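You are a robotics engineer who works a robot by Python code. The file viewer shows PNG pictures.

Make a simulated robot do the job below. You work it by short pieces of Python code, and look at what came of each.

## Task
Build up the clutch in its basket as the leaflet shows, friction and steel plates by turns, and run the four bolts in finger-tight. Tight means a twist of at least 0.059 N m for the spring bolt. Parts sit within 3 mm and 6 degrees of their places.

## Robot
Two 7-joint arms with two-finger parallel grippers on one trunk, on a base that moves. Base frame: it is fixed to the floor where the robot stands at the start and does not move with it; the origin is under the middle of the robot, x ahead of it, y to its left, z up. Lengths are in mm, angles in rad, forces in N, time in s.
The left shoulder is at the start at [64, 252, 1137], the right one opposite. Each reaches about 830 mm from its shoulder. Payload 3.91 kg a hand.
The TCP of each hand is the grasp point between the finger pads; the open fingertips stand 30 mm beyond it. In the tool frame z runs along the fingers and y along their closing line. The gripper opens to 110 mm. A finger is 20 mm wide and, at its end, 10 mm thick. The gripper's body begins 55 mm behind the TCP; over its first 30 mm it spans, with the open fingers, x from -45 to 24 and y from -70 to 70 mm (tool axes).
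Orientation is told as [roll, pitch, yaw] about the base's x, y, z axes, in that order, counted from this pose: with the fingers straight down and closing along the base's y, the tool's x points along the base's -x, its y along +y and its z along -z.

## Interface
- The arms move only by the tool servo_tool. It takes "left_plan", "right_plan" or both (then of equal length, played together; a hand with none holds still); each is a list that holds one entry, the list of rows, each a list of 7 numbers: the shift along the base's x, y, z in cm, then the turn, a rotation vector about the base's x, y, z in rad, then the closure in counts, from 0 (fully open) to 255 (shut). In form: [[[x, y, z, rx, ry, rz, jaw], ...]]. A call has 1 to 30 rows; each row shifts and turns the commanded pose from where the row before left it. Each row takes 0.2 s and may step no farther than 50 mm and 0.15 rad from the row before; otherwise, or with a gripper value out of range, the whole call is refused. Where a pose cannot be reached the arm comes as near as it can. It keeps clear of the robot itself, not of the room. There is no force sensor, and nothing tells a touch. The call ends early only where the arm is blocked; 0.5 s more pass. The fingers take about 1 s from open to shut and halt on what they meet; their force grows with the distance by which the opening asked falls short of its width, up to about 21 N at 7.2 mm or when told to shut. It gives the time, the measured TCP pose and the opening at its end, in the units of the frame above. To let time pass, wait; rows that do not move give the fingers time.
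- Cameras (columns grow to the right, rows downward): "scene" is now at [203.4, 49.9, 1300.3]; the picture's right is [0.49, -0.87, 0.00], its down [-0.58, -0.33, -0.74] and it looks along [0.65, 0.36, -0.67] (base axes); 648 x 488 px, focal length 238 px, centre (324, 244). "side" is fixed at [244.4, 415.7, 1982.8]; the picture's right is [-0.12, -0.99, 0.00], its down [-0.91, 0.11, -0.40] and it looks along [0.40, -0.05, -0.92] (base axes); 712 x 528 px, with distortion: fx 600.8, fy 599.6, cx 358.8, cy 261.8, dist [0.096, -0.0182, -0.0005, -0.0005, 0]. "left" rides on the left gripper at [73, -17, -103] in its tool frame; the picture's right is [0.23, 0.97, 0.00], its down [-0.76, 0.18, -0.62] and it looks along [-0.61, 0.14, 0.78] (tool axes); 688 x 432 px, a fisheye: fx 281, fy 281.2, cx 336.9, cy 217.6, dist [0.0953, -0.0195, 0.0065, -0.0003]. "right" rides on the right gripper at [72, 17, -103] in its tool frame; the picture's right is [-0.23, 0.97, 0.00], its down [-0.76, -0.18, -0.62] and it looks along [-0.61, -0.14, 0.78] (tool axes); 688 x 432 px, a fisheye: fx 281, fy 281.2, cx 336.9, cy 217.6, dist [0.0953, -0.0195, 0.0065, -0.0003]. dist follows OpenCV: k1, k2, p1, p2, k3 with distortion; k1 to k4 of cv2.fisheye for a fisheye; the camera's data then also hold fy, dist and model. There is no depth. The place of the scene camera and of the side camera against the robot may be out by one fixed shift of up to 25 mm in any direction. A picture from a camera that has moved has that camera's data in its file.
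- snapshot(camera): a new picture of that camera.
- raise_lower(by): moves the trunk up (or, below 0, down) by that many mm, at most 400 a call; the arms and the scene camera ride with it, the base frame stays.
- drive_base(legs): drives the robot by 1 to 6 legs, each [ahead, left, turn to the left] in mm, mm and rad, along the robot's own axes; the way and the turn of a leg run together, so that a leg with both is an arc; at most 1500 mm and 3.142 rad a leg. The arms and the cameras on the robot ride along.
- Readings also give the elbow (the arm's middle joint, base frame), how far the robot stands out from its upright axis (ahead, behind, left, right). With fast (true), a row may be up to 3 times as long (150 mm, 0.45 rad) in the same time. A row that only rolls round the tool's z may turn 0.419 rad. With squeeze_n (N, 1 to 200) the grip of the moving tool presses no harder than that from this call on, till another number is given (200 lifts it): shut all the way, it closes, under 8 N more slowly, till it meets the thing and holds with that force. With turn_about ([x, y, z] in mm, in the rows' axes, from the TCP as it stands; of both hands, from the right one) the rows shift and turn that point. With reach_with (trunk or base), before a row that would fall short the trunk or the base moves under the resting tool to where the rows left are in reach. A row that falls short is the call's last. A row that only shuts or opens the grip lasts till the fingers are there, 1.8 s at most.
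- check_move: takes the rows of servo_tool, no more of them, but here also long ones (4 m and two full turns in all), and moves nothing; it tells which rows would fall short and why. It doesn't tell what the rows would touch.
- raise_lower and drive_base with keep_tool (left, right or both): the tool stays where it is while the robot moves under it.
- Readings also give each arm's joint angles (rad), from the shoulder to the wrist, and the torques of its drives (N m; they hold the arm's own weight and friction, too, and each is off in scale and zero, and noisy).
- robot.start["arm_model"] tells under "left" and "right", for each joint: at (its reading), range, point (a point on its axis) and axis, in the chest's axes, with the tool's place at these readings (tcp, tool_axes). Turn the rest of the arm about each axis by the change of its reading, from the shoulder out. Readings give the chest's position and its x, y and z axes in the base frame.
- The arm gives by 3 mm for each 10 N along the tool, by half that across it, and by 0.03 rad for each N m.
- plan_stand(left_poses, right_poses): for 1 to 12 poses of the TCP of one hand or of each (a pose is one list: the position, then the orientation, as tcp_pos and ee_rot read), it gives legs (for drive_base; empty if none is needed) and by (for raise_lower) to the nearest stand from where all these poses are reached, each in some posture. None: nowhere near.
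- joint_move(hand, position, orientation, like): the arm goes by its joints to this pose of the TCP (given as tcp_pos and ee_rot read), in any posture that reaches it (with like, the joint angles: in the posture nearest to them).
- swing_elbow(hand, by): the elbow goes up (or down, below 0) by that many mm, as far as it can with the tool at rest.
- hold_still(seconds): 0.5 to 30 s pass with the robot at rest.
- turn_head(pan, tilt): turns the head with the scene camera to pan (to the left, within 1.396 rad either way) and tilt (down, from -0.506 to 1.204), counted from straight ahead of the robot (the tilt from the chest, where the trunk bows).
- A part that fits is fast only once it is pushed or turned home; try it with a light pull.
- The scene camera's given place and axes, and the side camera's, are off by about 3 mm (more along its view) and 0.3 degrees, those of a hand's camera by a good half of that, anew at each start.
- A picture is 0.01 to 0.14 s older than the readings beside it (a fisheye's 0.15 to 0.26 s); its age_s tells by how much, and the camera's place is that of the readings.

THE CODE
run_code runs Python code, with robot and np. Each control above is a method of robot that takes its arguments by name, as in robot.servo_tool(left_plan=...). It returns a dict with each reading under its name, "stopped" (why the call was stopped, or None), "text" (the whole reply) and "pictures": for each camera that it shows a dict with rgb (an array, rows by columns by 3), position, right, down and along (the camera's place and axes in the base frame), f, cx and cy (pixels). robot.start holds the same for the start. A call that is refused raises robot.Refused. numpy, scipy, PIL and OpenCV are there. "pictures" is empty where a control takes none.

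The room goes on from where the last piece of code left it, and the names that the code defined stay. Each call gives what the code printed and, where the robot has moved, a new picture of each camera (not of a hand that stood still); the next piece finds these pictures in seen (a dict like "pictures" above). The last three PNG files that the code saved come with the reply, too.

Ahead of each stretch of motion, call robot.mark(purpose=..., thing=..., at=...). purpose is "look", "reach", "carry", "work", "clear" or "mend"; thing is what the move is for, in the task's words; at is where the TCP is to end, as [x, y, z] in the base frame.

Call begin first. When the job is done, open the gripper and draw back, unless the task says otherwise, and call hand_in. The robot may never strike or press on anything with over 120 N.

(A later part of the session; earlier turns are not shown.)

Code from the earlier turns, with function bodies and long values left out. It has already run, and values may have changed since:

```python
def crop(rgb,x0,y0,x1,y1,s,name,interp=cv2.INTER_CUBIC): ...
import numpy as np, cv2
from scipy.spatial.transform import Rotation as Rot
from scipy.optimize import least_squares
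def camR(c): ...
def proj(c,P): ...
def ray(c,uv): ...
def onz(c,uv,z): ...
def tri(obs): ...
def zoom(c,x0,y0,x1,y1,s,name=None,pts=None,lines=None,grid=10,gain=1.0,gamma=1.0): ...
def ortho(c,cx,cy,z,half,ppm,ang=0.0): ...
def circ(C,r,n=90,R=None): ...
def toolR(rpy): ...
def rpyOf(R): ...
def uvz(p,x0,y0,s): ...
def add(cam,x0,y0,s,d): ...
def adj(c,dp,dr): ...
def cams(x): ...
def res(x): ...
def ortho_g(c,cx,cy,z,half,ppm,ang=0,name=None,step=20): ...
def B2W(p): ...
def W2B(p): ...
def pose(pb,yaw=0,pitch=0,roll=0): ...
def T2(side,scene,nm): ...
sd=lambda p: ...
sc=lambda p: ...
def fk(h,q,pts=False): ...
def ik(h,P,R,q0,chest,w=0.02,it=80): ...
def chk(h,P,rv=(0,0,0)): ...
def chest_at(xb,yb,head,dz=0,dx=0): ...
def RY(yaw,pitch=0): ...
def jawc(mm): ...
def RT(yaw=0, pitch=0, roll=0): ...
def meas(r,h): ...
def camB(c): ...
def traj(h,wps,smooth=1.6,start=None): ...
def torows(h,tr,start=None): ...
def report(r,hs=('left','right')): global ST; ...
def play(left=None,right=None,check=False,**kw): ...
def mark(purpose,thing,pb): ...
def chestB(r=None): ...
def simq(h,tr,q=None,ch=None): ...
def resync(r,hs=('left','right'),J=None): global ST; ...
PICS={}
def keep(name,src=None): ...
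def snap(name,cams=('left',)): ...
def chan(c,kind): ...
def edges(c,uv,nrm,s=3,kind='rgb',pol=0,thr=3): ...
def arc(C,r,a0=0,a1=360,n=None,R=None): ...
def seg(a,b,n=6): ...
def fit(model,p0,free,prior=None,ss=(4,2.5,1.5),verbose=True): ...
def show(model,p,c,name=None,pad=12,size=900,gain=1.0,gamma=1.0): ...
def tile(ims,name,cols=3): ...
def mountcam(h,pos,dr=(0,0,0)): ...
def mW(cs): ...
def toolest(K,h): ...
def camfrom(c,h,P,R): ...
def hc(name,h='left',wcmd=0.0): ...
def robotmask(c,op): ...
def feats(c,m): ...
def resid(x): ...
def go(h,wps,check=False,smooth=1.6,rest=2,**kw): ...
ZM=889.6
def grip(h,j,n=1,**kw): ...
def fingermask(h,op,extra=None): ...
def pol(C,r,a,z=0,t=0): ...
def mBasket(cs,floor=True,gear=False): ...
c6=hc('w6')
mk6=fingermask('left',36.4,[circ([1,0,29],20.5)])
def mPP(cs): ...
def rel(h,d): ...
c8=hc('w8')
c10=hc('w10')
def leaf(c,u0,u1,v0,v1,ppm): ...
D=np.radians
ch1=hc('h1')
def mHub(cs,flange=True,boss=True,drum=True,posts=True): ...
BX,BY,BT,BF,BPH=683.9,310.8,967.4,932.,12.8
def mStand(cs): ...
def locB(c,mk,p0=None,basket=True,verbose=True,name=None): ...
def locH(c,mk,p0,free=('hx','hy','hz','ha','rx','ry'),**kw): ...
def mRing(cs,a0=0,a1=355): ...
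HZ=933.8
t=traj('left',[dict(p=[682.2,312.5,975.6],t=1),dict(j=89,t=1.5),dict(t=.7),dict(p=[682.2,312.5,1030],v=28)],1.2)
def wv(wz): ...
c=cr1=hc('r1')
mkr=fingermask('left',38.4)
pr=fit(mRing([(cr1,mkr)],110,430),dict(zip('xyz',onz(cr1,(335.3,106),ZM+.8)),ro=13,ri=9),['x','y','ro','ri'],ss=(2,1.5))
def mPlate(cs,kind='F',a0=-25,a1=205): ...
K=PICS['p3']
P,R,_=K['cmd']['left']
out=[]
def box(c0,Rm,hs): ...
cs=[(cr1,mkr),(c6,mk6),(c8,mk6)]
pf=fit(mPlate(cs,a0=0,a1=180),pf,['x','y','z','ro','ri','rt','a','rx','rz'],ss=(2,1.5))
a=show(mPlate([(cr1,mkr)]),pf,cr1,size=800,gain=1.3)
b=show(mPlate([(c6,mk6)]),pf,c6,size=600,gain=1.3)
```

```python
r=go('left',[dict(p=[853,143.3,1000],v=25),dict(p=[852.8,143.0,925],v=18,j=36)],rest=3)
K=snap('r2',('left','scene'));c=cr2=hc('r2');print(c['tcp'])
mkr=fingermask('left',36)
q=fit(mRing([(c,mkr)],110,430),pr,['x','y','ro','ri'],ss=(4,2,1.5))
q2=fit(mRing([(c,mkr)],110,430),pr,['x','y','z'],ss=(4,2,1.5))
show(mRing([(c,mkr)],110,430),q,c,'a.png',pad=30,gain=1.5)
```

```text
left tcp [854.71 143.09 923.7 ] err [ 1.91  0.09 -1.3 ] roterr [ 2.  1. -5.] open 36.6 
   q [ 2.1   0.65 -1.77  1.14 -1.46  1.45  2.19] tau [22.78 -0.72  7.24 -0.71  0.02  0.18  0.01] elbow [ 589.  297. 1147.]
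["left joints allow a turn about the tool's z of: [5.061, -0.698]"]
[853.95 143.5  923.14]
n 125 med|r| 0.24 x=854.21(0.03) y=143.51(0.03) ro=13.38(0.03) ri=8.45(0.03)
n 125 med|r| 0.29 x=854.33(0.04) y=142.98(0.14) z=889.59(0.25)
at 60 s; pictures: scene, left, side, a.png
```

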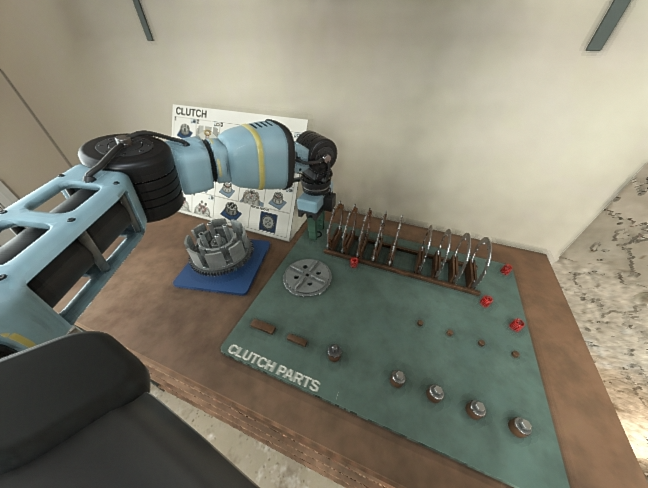

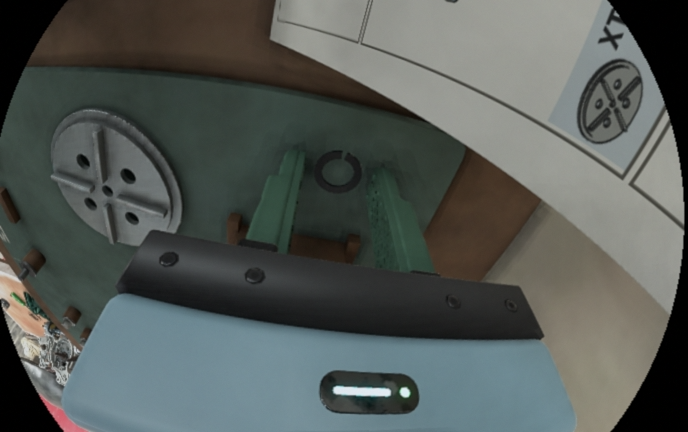

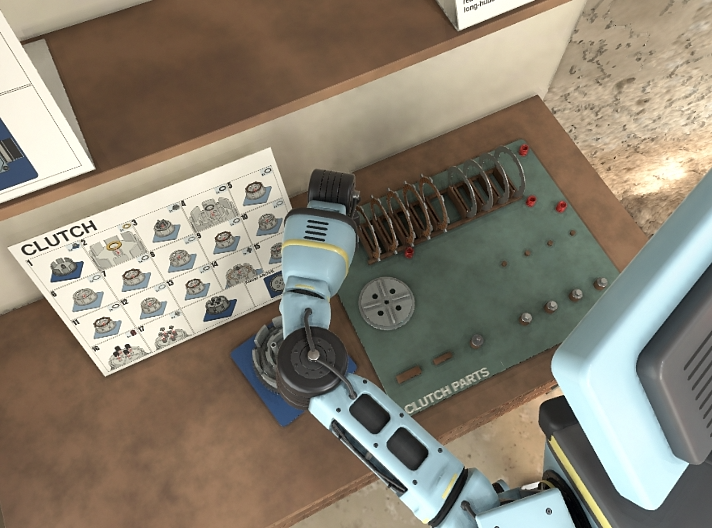

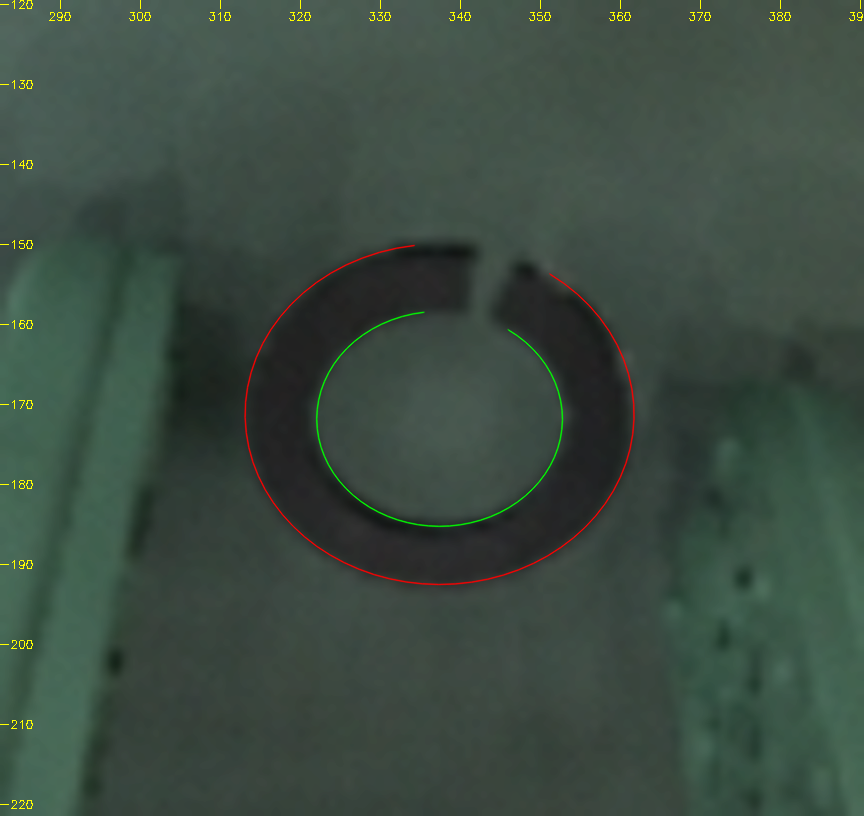

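```python
t=traj('left',[dict(p=rel('left',[.2,0,-4.9]),v=2.5,j=33)],1.0)
r=play(left=t+[t[-1]]+[(t[-1][0],t[-1][1],0.)]*4)
K=snap('r3');c=hc('r3');print(c['tcp'])
mkr=fingermask('left',22)
pr=dict(q)
q=fit(mRing([(c,mkr)],110,430),pr,['x','y','z'],ss=(4,2,1.5))
show(mRing([(c,mkr)],110,430),q,c,'a.png',pad=30,gain=1.5)
```

```text
left tcp [853.01 143.67 920.8 ] err [0.01 0.67 0.7 ] roterr [ 2.  1. -1.] open 25.6 
   q [ 2.1   0.65 -1.77  1.15 -1.46  1.44  2.2 ] tau [21.93 -1.56  7.56 -0.93  0.09  0.12 -0.02] elbow [ 589.  296. 1148.]
["left joints allow a turn about the tool's z of: [5.061, -0.698]"]
[853.3  143.5  920.19]
n 77 med|r| 0.22 x=853.18(0.06) y=144.47(0.18) z=891.06(0.33)
at 62 s; pictures: scene, left, side, a.png
```

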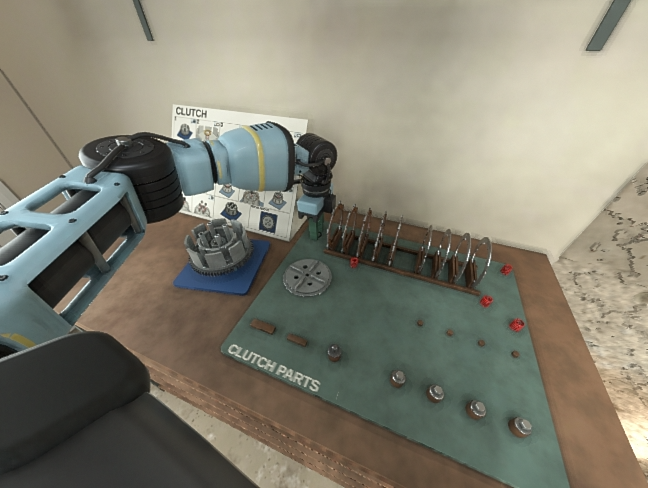

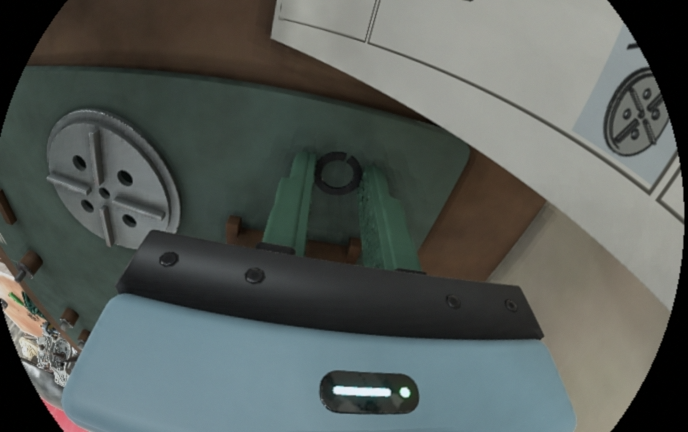

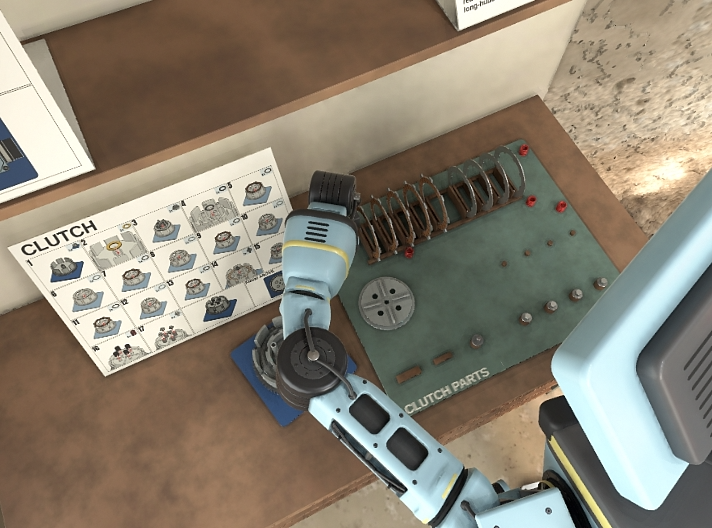

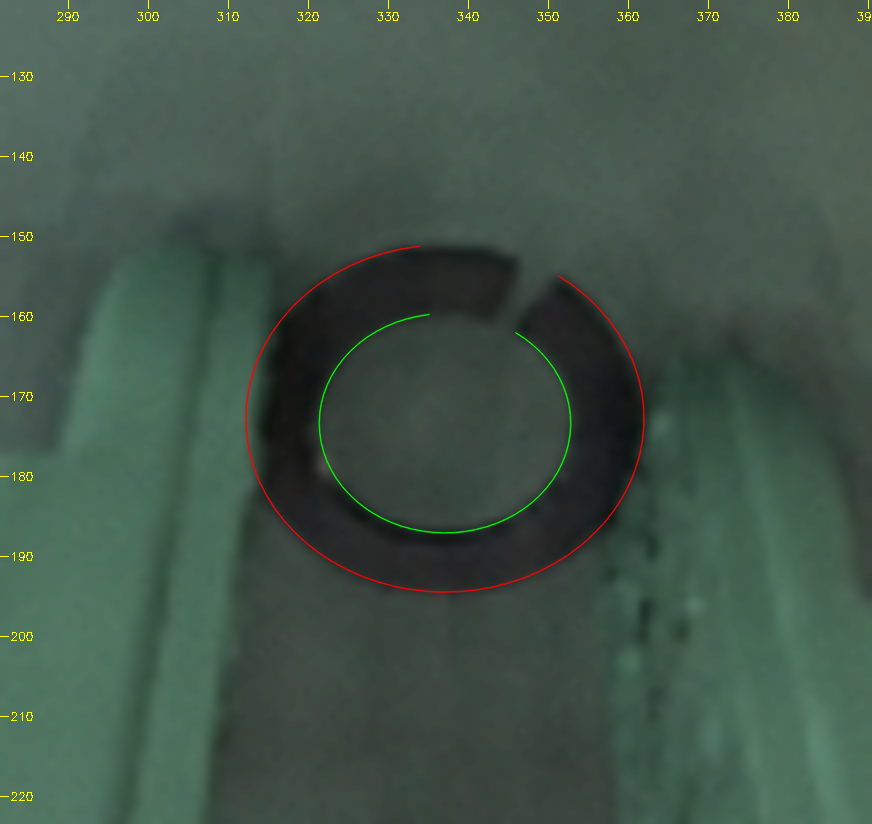

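```python
mark('carry','snap ring',[683,311,979])
w=[dict(p=[853,143.3,945],v=15),dict(p=[848,143.5,1040],v=35),dict(p=[760,200,1050]),dict(p=[683,311,1035],R=RT(D(270+BPH))),dict(p=[683,311,1018],v=15)]
go('left',w,check=True)
r=go('left',w,rest=3)
K=snap('r4');c=cr4=hc('r4');print(c['tcp'])
mkr=fingermask('left',25);mkring=fingermask('left',25,[circ([1,0,29],15)])
q=fit(mRing([(c,mkr)],115,435),dict(pr,x=c['tcp'][0],y=c['tcp'][1]+.9,z=c['tcp'][2]-29.2),['x','y','z'],ss=(3,2,1.5))
qh=locH(c,mkring,dict(hx=683,hy=311,hz=HZ),free=('hx','hy','hz','ha'),flange=False)
qb=locB(c,mkring)
show(mHub([(c,mkring)],flange=False),qh,c,'a.png',gain=1.3,size=1100)
```

```text
15 rows: every row is in reach
left tcp [ 683.    312.36 1017.5 ] err [ 0.    1.36 -0.5 ] roterr [-6.  5. -6.] open 25.6 
   q [ 2.37  1.37 -1.73  1.85 -1.46  1.71  2.41] tau [11.79 -5.81  8.57 -0.78  0.04  0.09 -0.04] elbow [ 419.  464. 1159.]
["left joints allow a turn about the tool's z of: [5.411, -0.524]"]
[ 683.18  312.53 1017.07]
n 90 med|r| 0.23 x=682.43(0.08) y=313.98(0.16) z=989.52(0.30)
n 150 med|r| 0.35 hx=682.24(0.04) hy=310.15(0.05) hz=932.60(0.14) ha=12.85(0.11)
n 126 med|r| 0.12 x=682.64(0.03) y=309.79(0.03) zt=966.51(0.07) sa=12.70(0.06)
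at 65 s; pictures: scene, left, side, a.png
```

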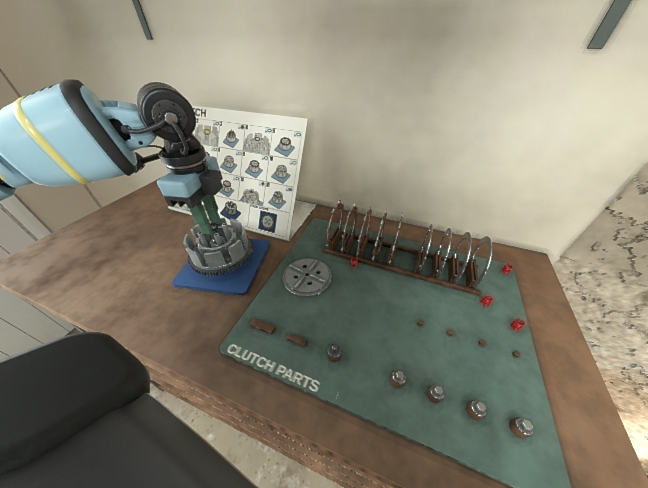

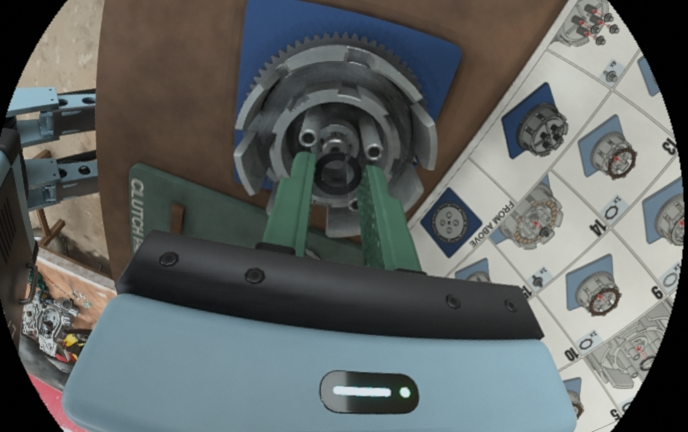

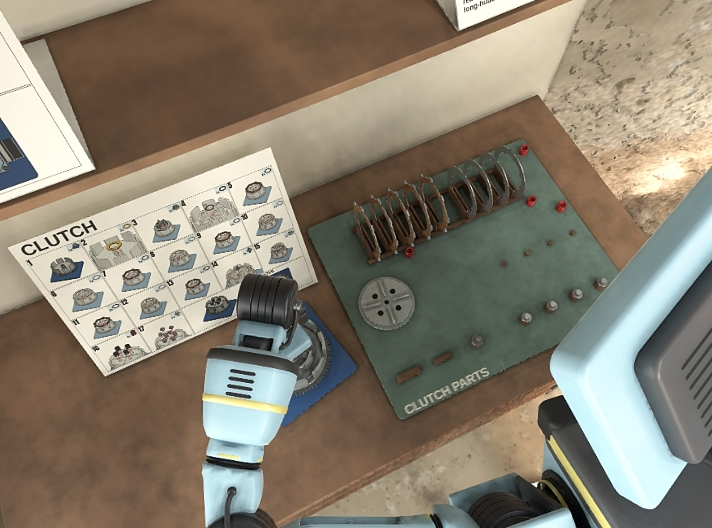

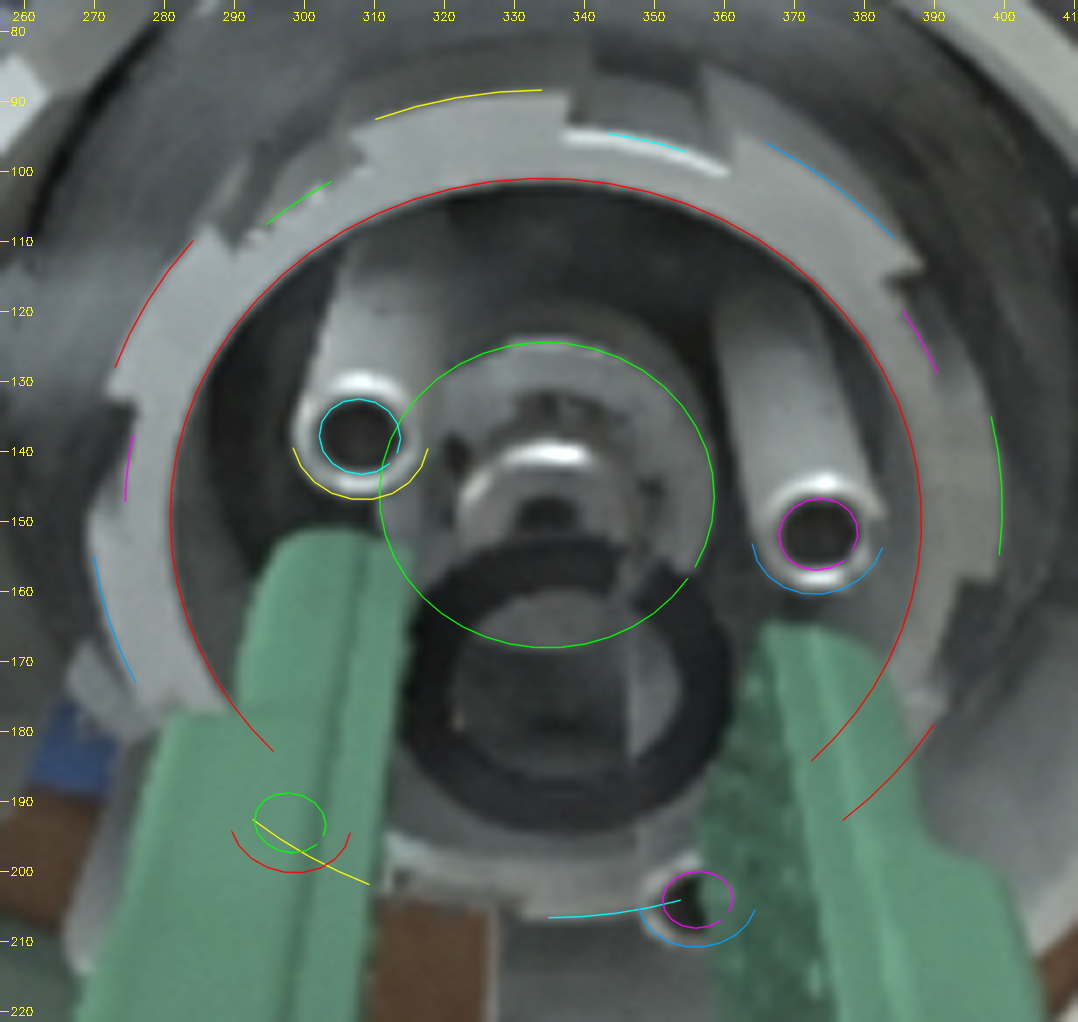

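```python
def ringoff(c,z=29.1):
    q=fit(mRing([(c,mkr)],115,435),dict(pr,x=c['tcp'][0],y=c['tcp'][1]+.6,z=c['tcp'][2]-z),['x','y'],ss=(3,2,1.5));return np.array([q['x'],q['y'],q['z']])
pR=ringoff(cr4);d=np.array([(qb['x']+qh['hx'])/2,(qb['y']+qh['hy'])/2])-pR[:2];print(d)
r=go('left',[dict(p=rel('left',[d[0],d[1],-3]),v=4),dict(p=[*rel('left',[d[0],d[1],0])[:2],988],v=7)],rest=3)
K=snap('r5');c=cr5=hc('r5');print(c['tcp'])
pR=ringoff(c)
qh=locH(c,mkring,dict(hx=682.4,hy=310,hz=HZ-1),free=('hx','hy','hz','ha','rx','ry'),flange=False)
qb=locB(c,mkring,dict(x=682.6,y=310))
zoom(c,295,135,385,215,12,'a.png',gain=1.4)
```

```text
n 92 med|r| 0.30 x=682.76(0.03) y=313.15(0.04)
[-0.32 -3.18]
left tcp [681.64 308.06 988.6 ] err [-1.03  0.25  0.6 ] roterr [-6.  5. -6.] open 25.6 
   q [ 2.31  1.38 -1.76  1.87 -1.49  1.63  2.42] tau [12.03 -4.01  8.49 -0.57  0.04  0.17 -0.04] elbow [ 418.  467. 1157.]
["left joints allow a turn about the tool's z of: [5.411, -0.524]"]
[681.84 308.49 988.26]
n 78 med|r| 0.33 x=681.35(0.04) y=309.14(0.04)
n 88 med|r| 0.20 hx=681.20(0.12) hy=309.43(0.12) hz=934.52(0.15) ha=13.85(0.37) rx=-0.22(0.19) ry=0.90(0.24)
n 109 med|r| 0.13 x=681.95(0.03) y=309.12(0.03) zt=967.94(0.06) sa=12.75(0.06)
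at 67 s; pictures: scene, left, side, a.png
```

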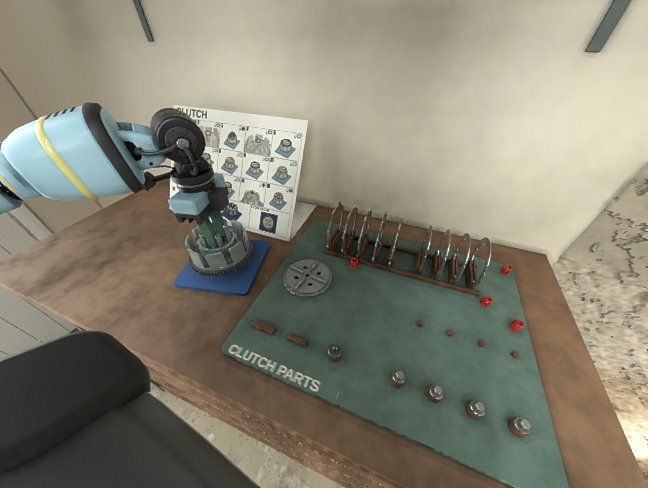

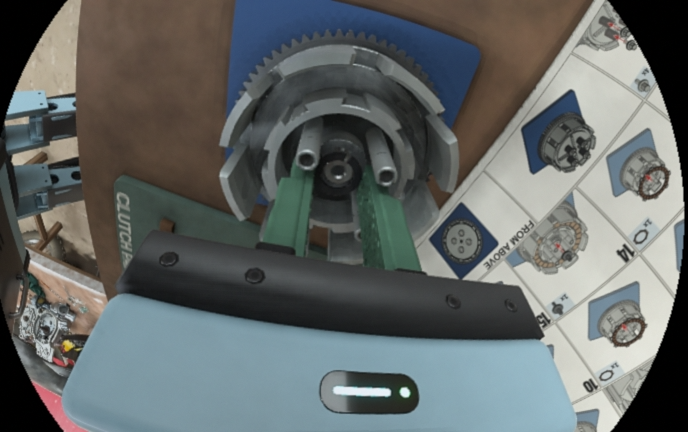

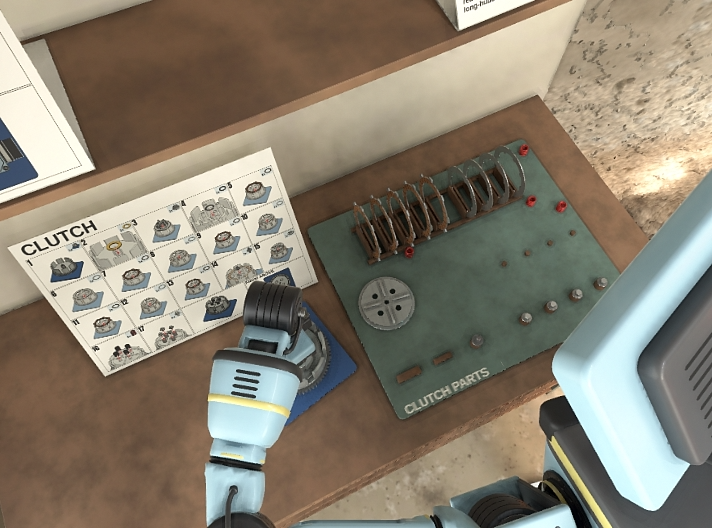

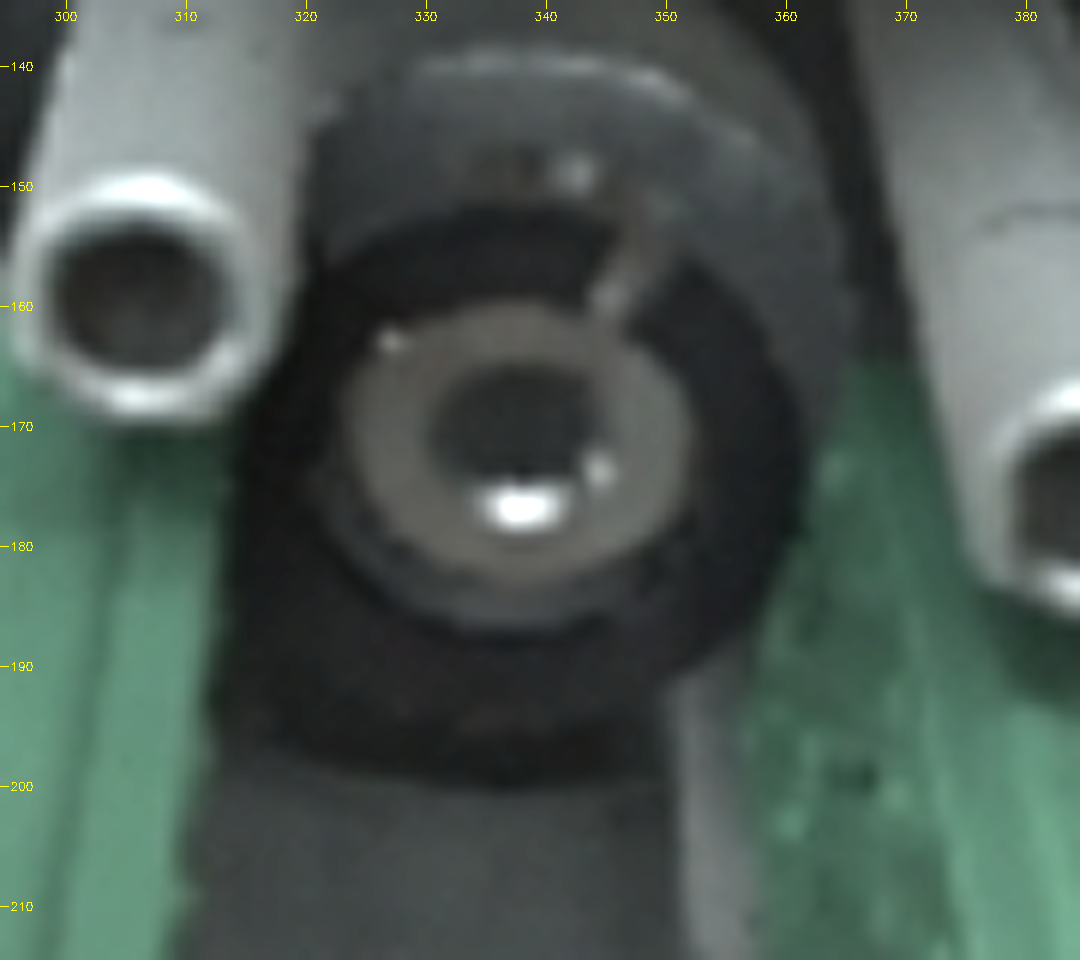

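```python
r=go('left',[dict(p=rel('left',[.55,.1,-1.5]),v=1.5),dict(p=rel('left',[.55,.1,-9.5]),v=2)],rest=3)
K=snap('r6');c=cr6=hc('r6');print(c['tcp'])
pR=ringoff(c)
qb=locB(c,mkring,dict(x=682.3,y=309.5))
zoom(c,295,135,385,215,12,'a.png',gain=1.7)
```

```text
left tcp [682.73 310.02 981.8 ] err [-0.5  2.1  3.3] roterr [ 1.  0. -4.] open 25.6 
   q [ 2.29  1.38 -1.76  1.87 -1.51  1.62  2.42] tau [ 8.68 -4.7   6.43  0.47  0.5  -0.53 -0.01] elbow [ 418.  465. 1158.]
["left joints allow a turn about the tool's z of: [5.411, -0.524]"]
[682.68 309.92 981.14]
n 64 med|r| 0.19 x=682.43(0.04) y=310.49(0.04)
n 105 med|r| 0.12 x=683.06(0.03) y=309.64(0.03) zt=967.50(0.06) sa=12.64(0.06)
at 69 s; pictures: scene, left, side, a.png
```

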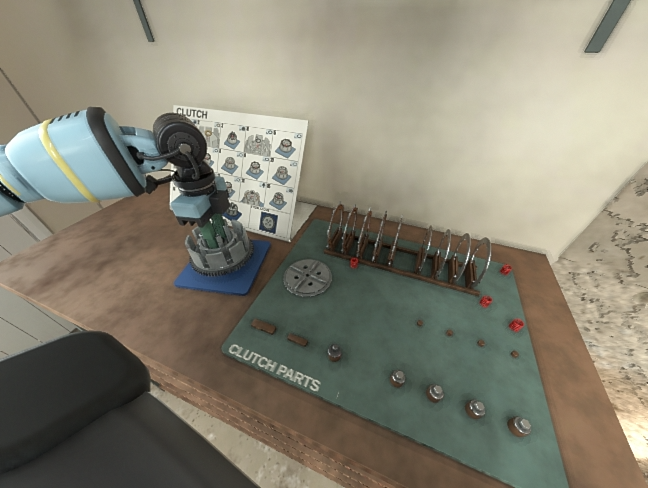

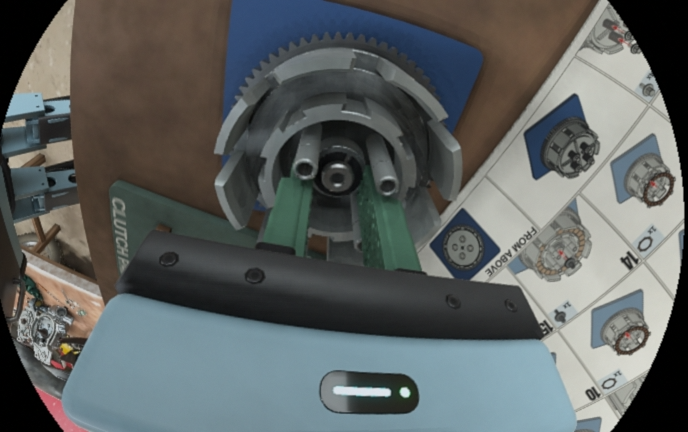

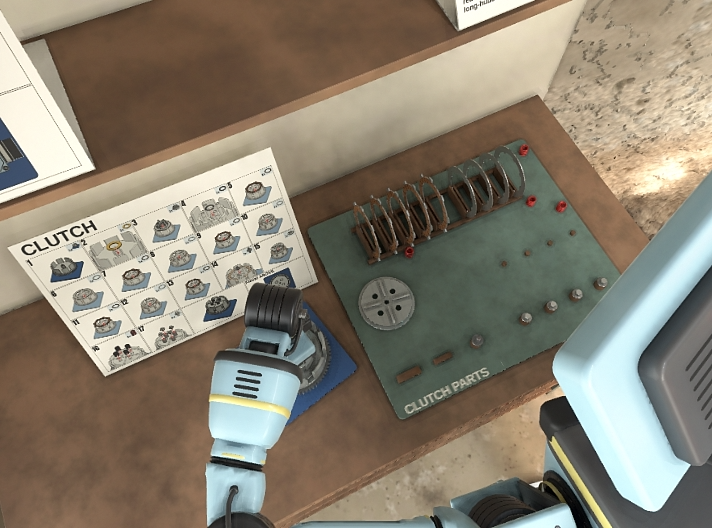

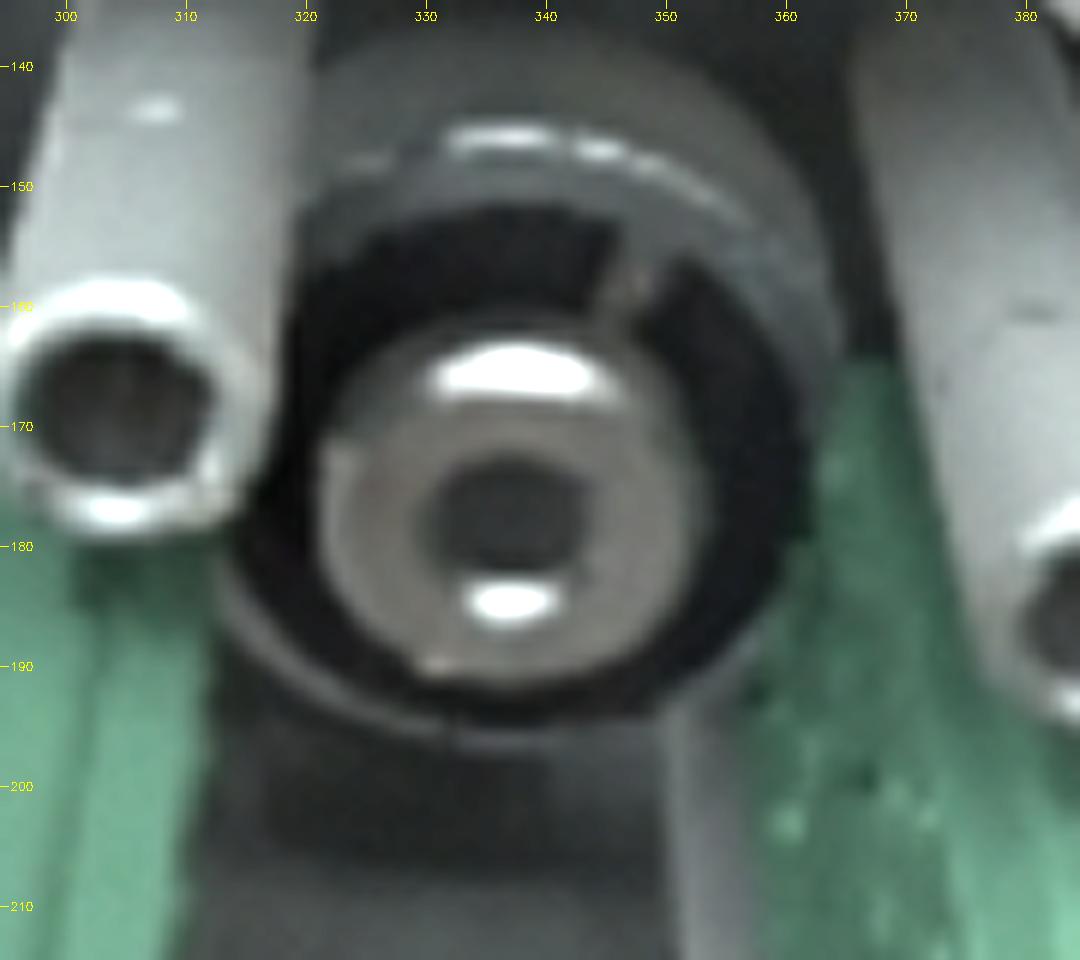

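```python
mark('work','snap ring',[683,310,979])
r=go('left',[dict(p=rel('left',[-.2,.9,-3]),v=1.5)],rest=3)
K=snap('r7');c=cr7=hc('r7');print(c['tcp'])
pR=ringoff(c)
qb=locB(c,mkring,dict(x=682.8,y=309.5));print('tcp below rim-ref',c['tcp'][2]-qb['zt']+967.4)
zoom(c,295,135,385,215,12,'a.png',gain=1.7)
```

```text
left tcp [682.67 310.15 981.8 ] err [-0.36  1.33  6.3 ] roterr [ 0.  0. -4.] open 25.6 
   q [ 2.29  1.38 -1.76  1.87 -1.51  1.61  2.42] tau [ 6.32 -4.04  4.35  0.13  0.34 -0.37 -0.04] elbow [ 418.  465. 1158.]
["left joints allow a turn about the tool's z of: [5.411, -0.524]"]
[682.63 310.02 981.11]
n 63 med|r| 0.22 x=682.43(0.04) y=310.58(0.04)
n 103 med|r| 0.10 x=683.05(0.03) y=309.70(0.03) zt=967.53(0.06) sa=12.68(0.05)
tcp below rim-ref 980.980892827343
at 71 s; pictures: scene, side, a.png
```

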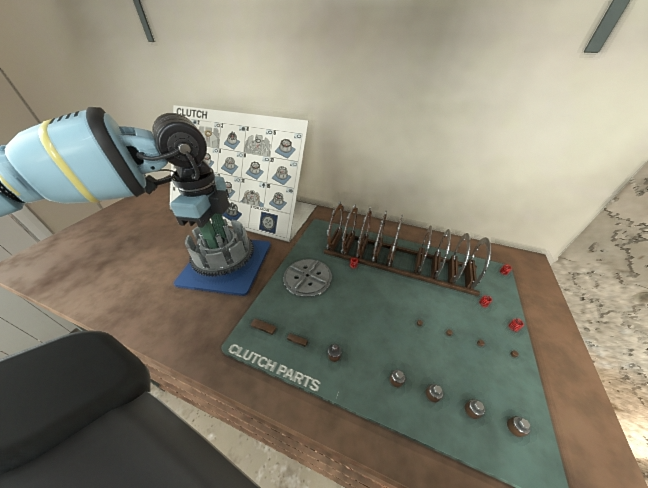

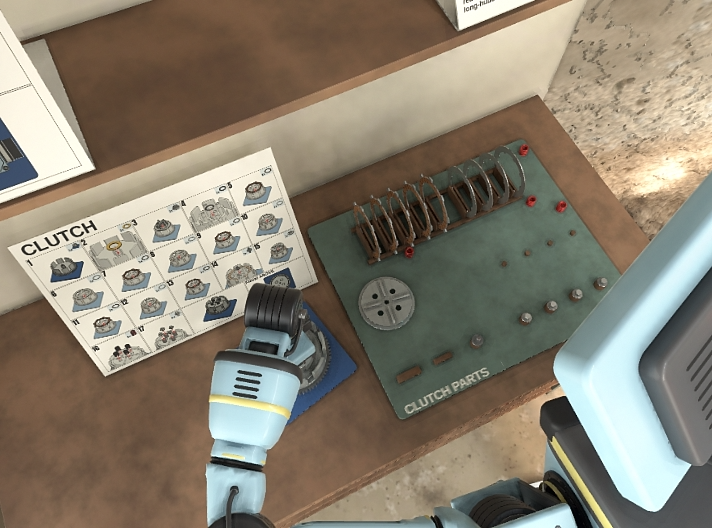

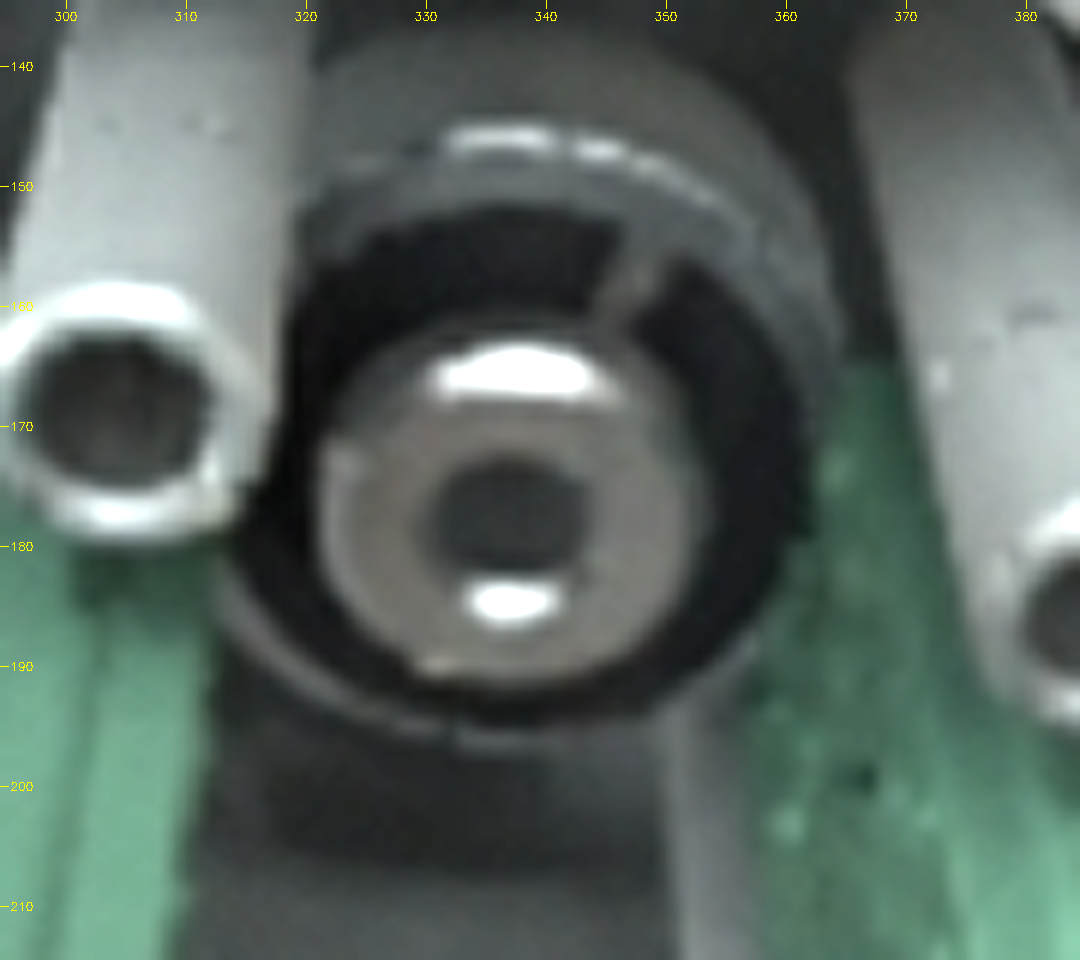

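```python
def zon(c,C,r,a,uv):
    o=least_squares(lambda z:proj(c,pol(C,r,a,z[0]))[0]-uv,[950.]);return o.x[0].round(2),o.fun
C=[683.88,311.11]
print('top',zon(c10,C,0,0,(337.7,198.3)),'tooth root',zon(c10,C,8.3,192.8,(338,176.8)),'tooth tip',zon(c10,C,10.3,192.8,(338,171.5)))
C=[683.05,309.7]
print('top',zon(cr7,C,0,0,(336.8,178.2)),'boss near',zon(cr7,C,15.8,115.8,(337,144.5)),'boss far',zon(cr7,C,15.8,295.8,(336.5,196.8)),'ring near',zon(cr7,C,13.2,115.8,(337,151.5)),'ring far',zon(cr7,C,13.2,295.8,(337,194.7)))
r=go('left',[dict(p=[*rel('left',[0,.3,0])[:2],983.2],v=2.5)],rest=3)
K=snap('r8');c=cr8=hc('r8');print(c['tcp'])
qb=locB(c,mkring,dict(x=682.8,y=309.5));print('tcp below rim-ref',c['tcp'][2]-qb['zt']+967.4)
zoom(c,295,135,385,215,12,'a.png',gain=1.7)
```

```text
top (np.float64(954.19), array([-0.11,  0.  ])) tooth root (np.float64(948.15), array([-0.29,  0.  ])) tooth tip (np.float64(946.55), array([-0.26,  0.  ]))
top (np.float64(954.27), array([ 0.52, -0.  ])) boss near (np.float64(945.97), array([ 0.32, -0.  ])) boss far (np.float64(948.72), array([ 0.8, -0. ])) ring near (np.float64(949.11), array([ 0.32, -0.  ])) ring far (np.float64(950.4), array([ 0.31, -0.  ]))
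left tcp [682.8  310.21 981.9 ] err [-0.23  1.09 -1.3 ] roterr [-2.  4. -4.] open 25.6 
   q [ 2.29  1.38 -1.76  1.87 -1.5   1.62  2.42] tau [14.02 -4.47 10.09 -1.1  -0.11  0.24 -0.05] elbow [ 415.  469. 1157.]
["left joints allow a turn about the tool's z of: [5.411, -0.524]"]
[682.14 310.17 981.16]
n 105 med|r| 0.12 x=682.42(0.03) y=309.74(0.03) zt=967.55(0.06) sa=12.76(0.06)
tcp below rim-ref 981.0161886966553
at 72 s; pictures: scene, side, a.png
```

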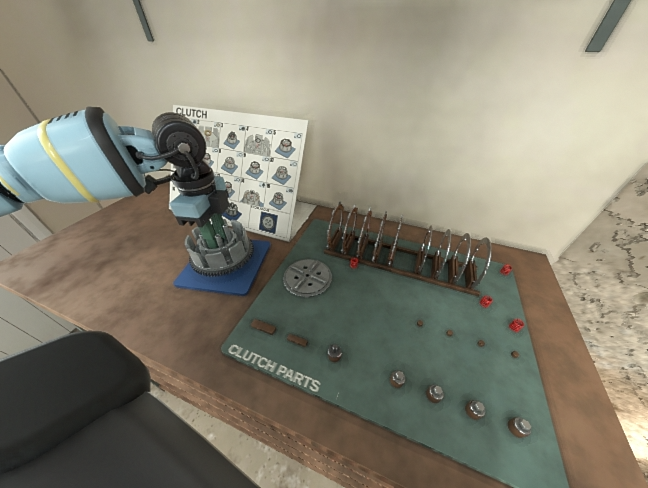

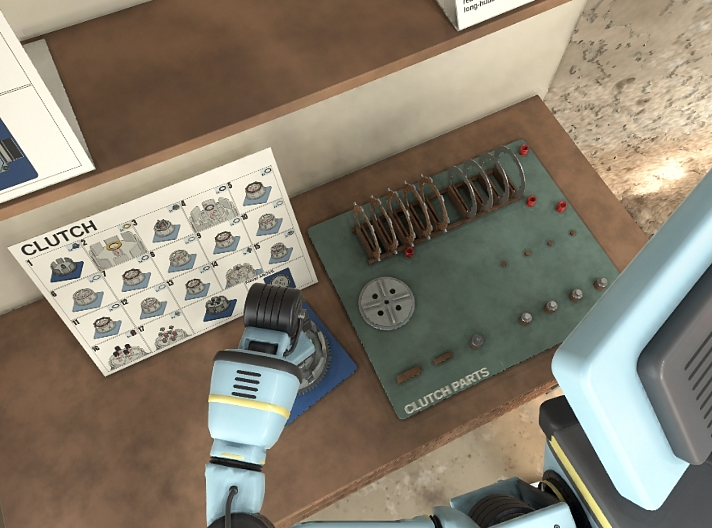

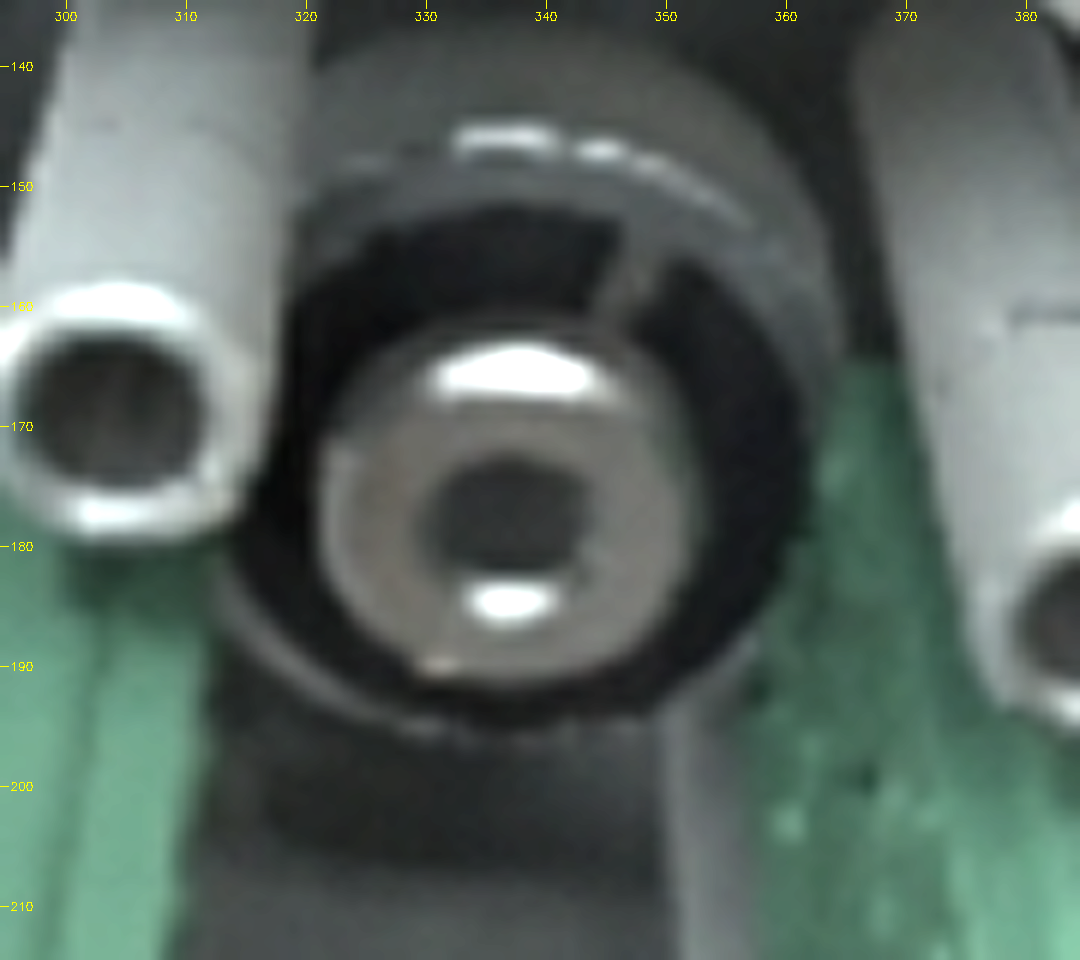

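```python
r=go('left',[dict(p=[*rel('left',[0,.3,0])[:2],970.5],v=3)],rest=3)
K=snap('r9');c=cr9=hc('r9');print(c['tcp'])
qb=locB(c,mkring,dict(x=682.8,y=309.5));print('tcp below rim-ref',c['tcp'][2]-qb['zt']+967.4)
tile([zoom(cr8,305,135,375,205,9,gain=1.8),zoom(c,305,135,375,205,9,gain=1.8)],'a.png')
```

```text
left tcp [682.67 310.15 981.8 ] err [-0.36  0.73 11.3 ] roterr [-1. -0. -5.] open 25.6 
   q [ 2.28  1.38 -1.75  1.87 -1.51  1.61  2.41] tau [ 4.05 -4.44  2.13 -0.42 -0.14 -1.28 -0.03] elbow [ 415.  464. 1156.]
["left joints allow a turn about the tool's z of: [5.411, -0.524]"]
[682.49 310.05 981.1 ]
n 105 med|r| 0.11 x=682.85(0.03) y=309.67(0.03) zt=967.49(0.06) sa=12.65(0.05)
tcp below rim-ref 981.0044751330638
at 74 s; pictures: scene, side, a.png
```

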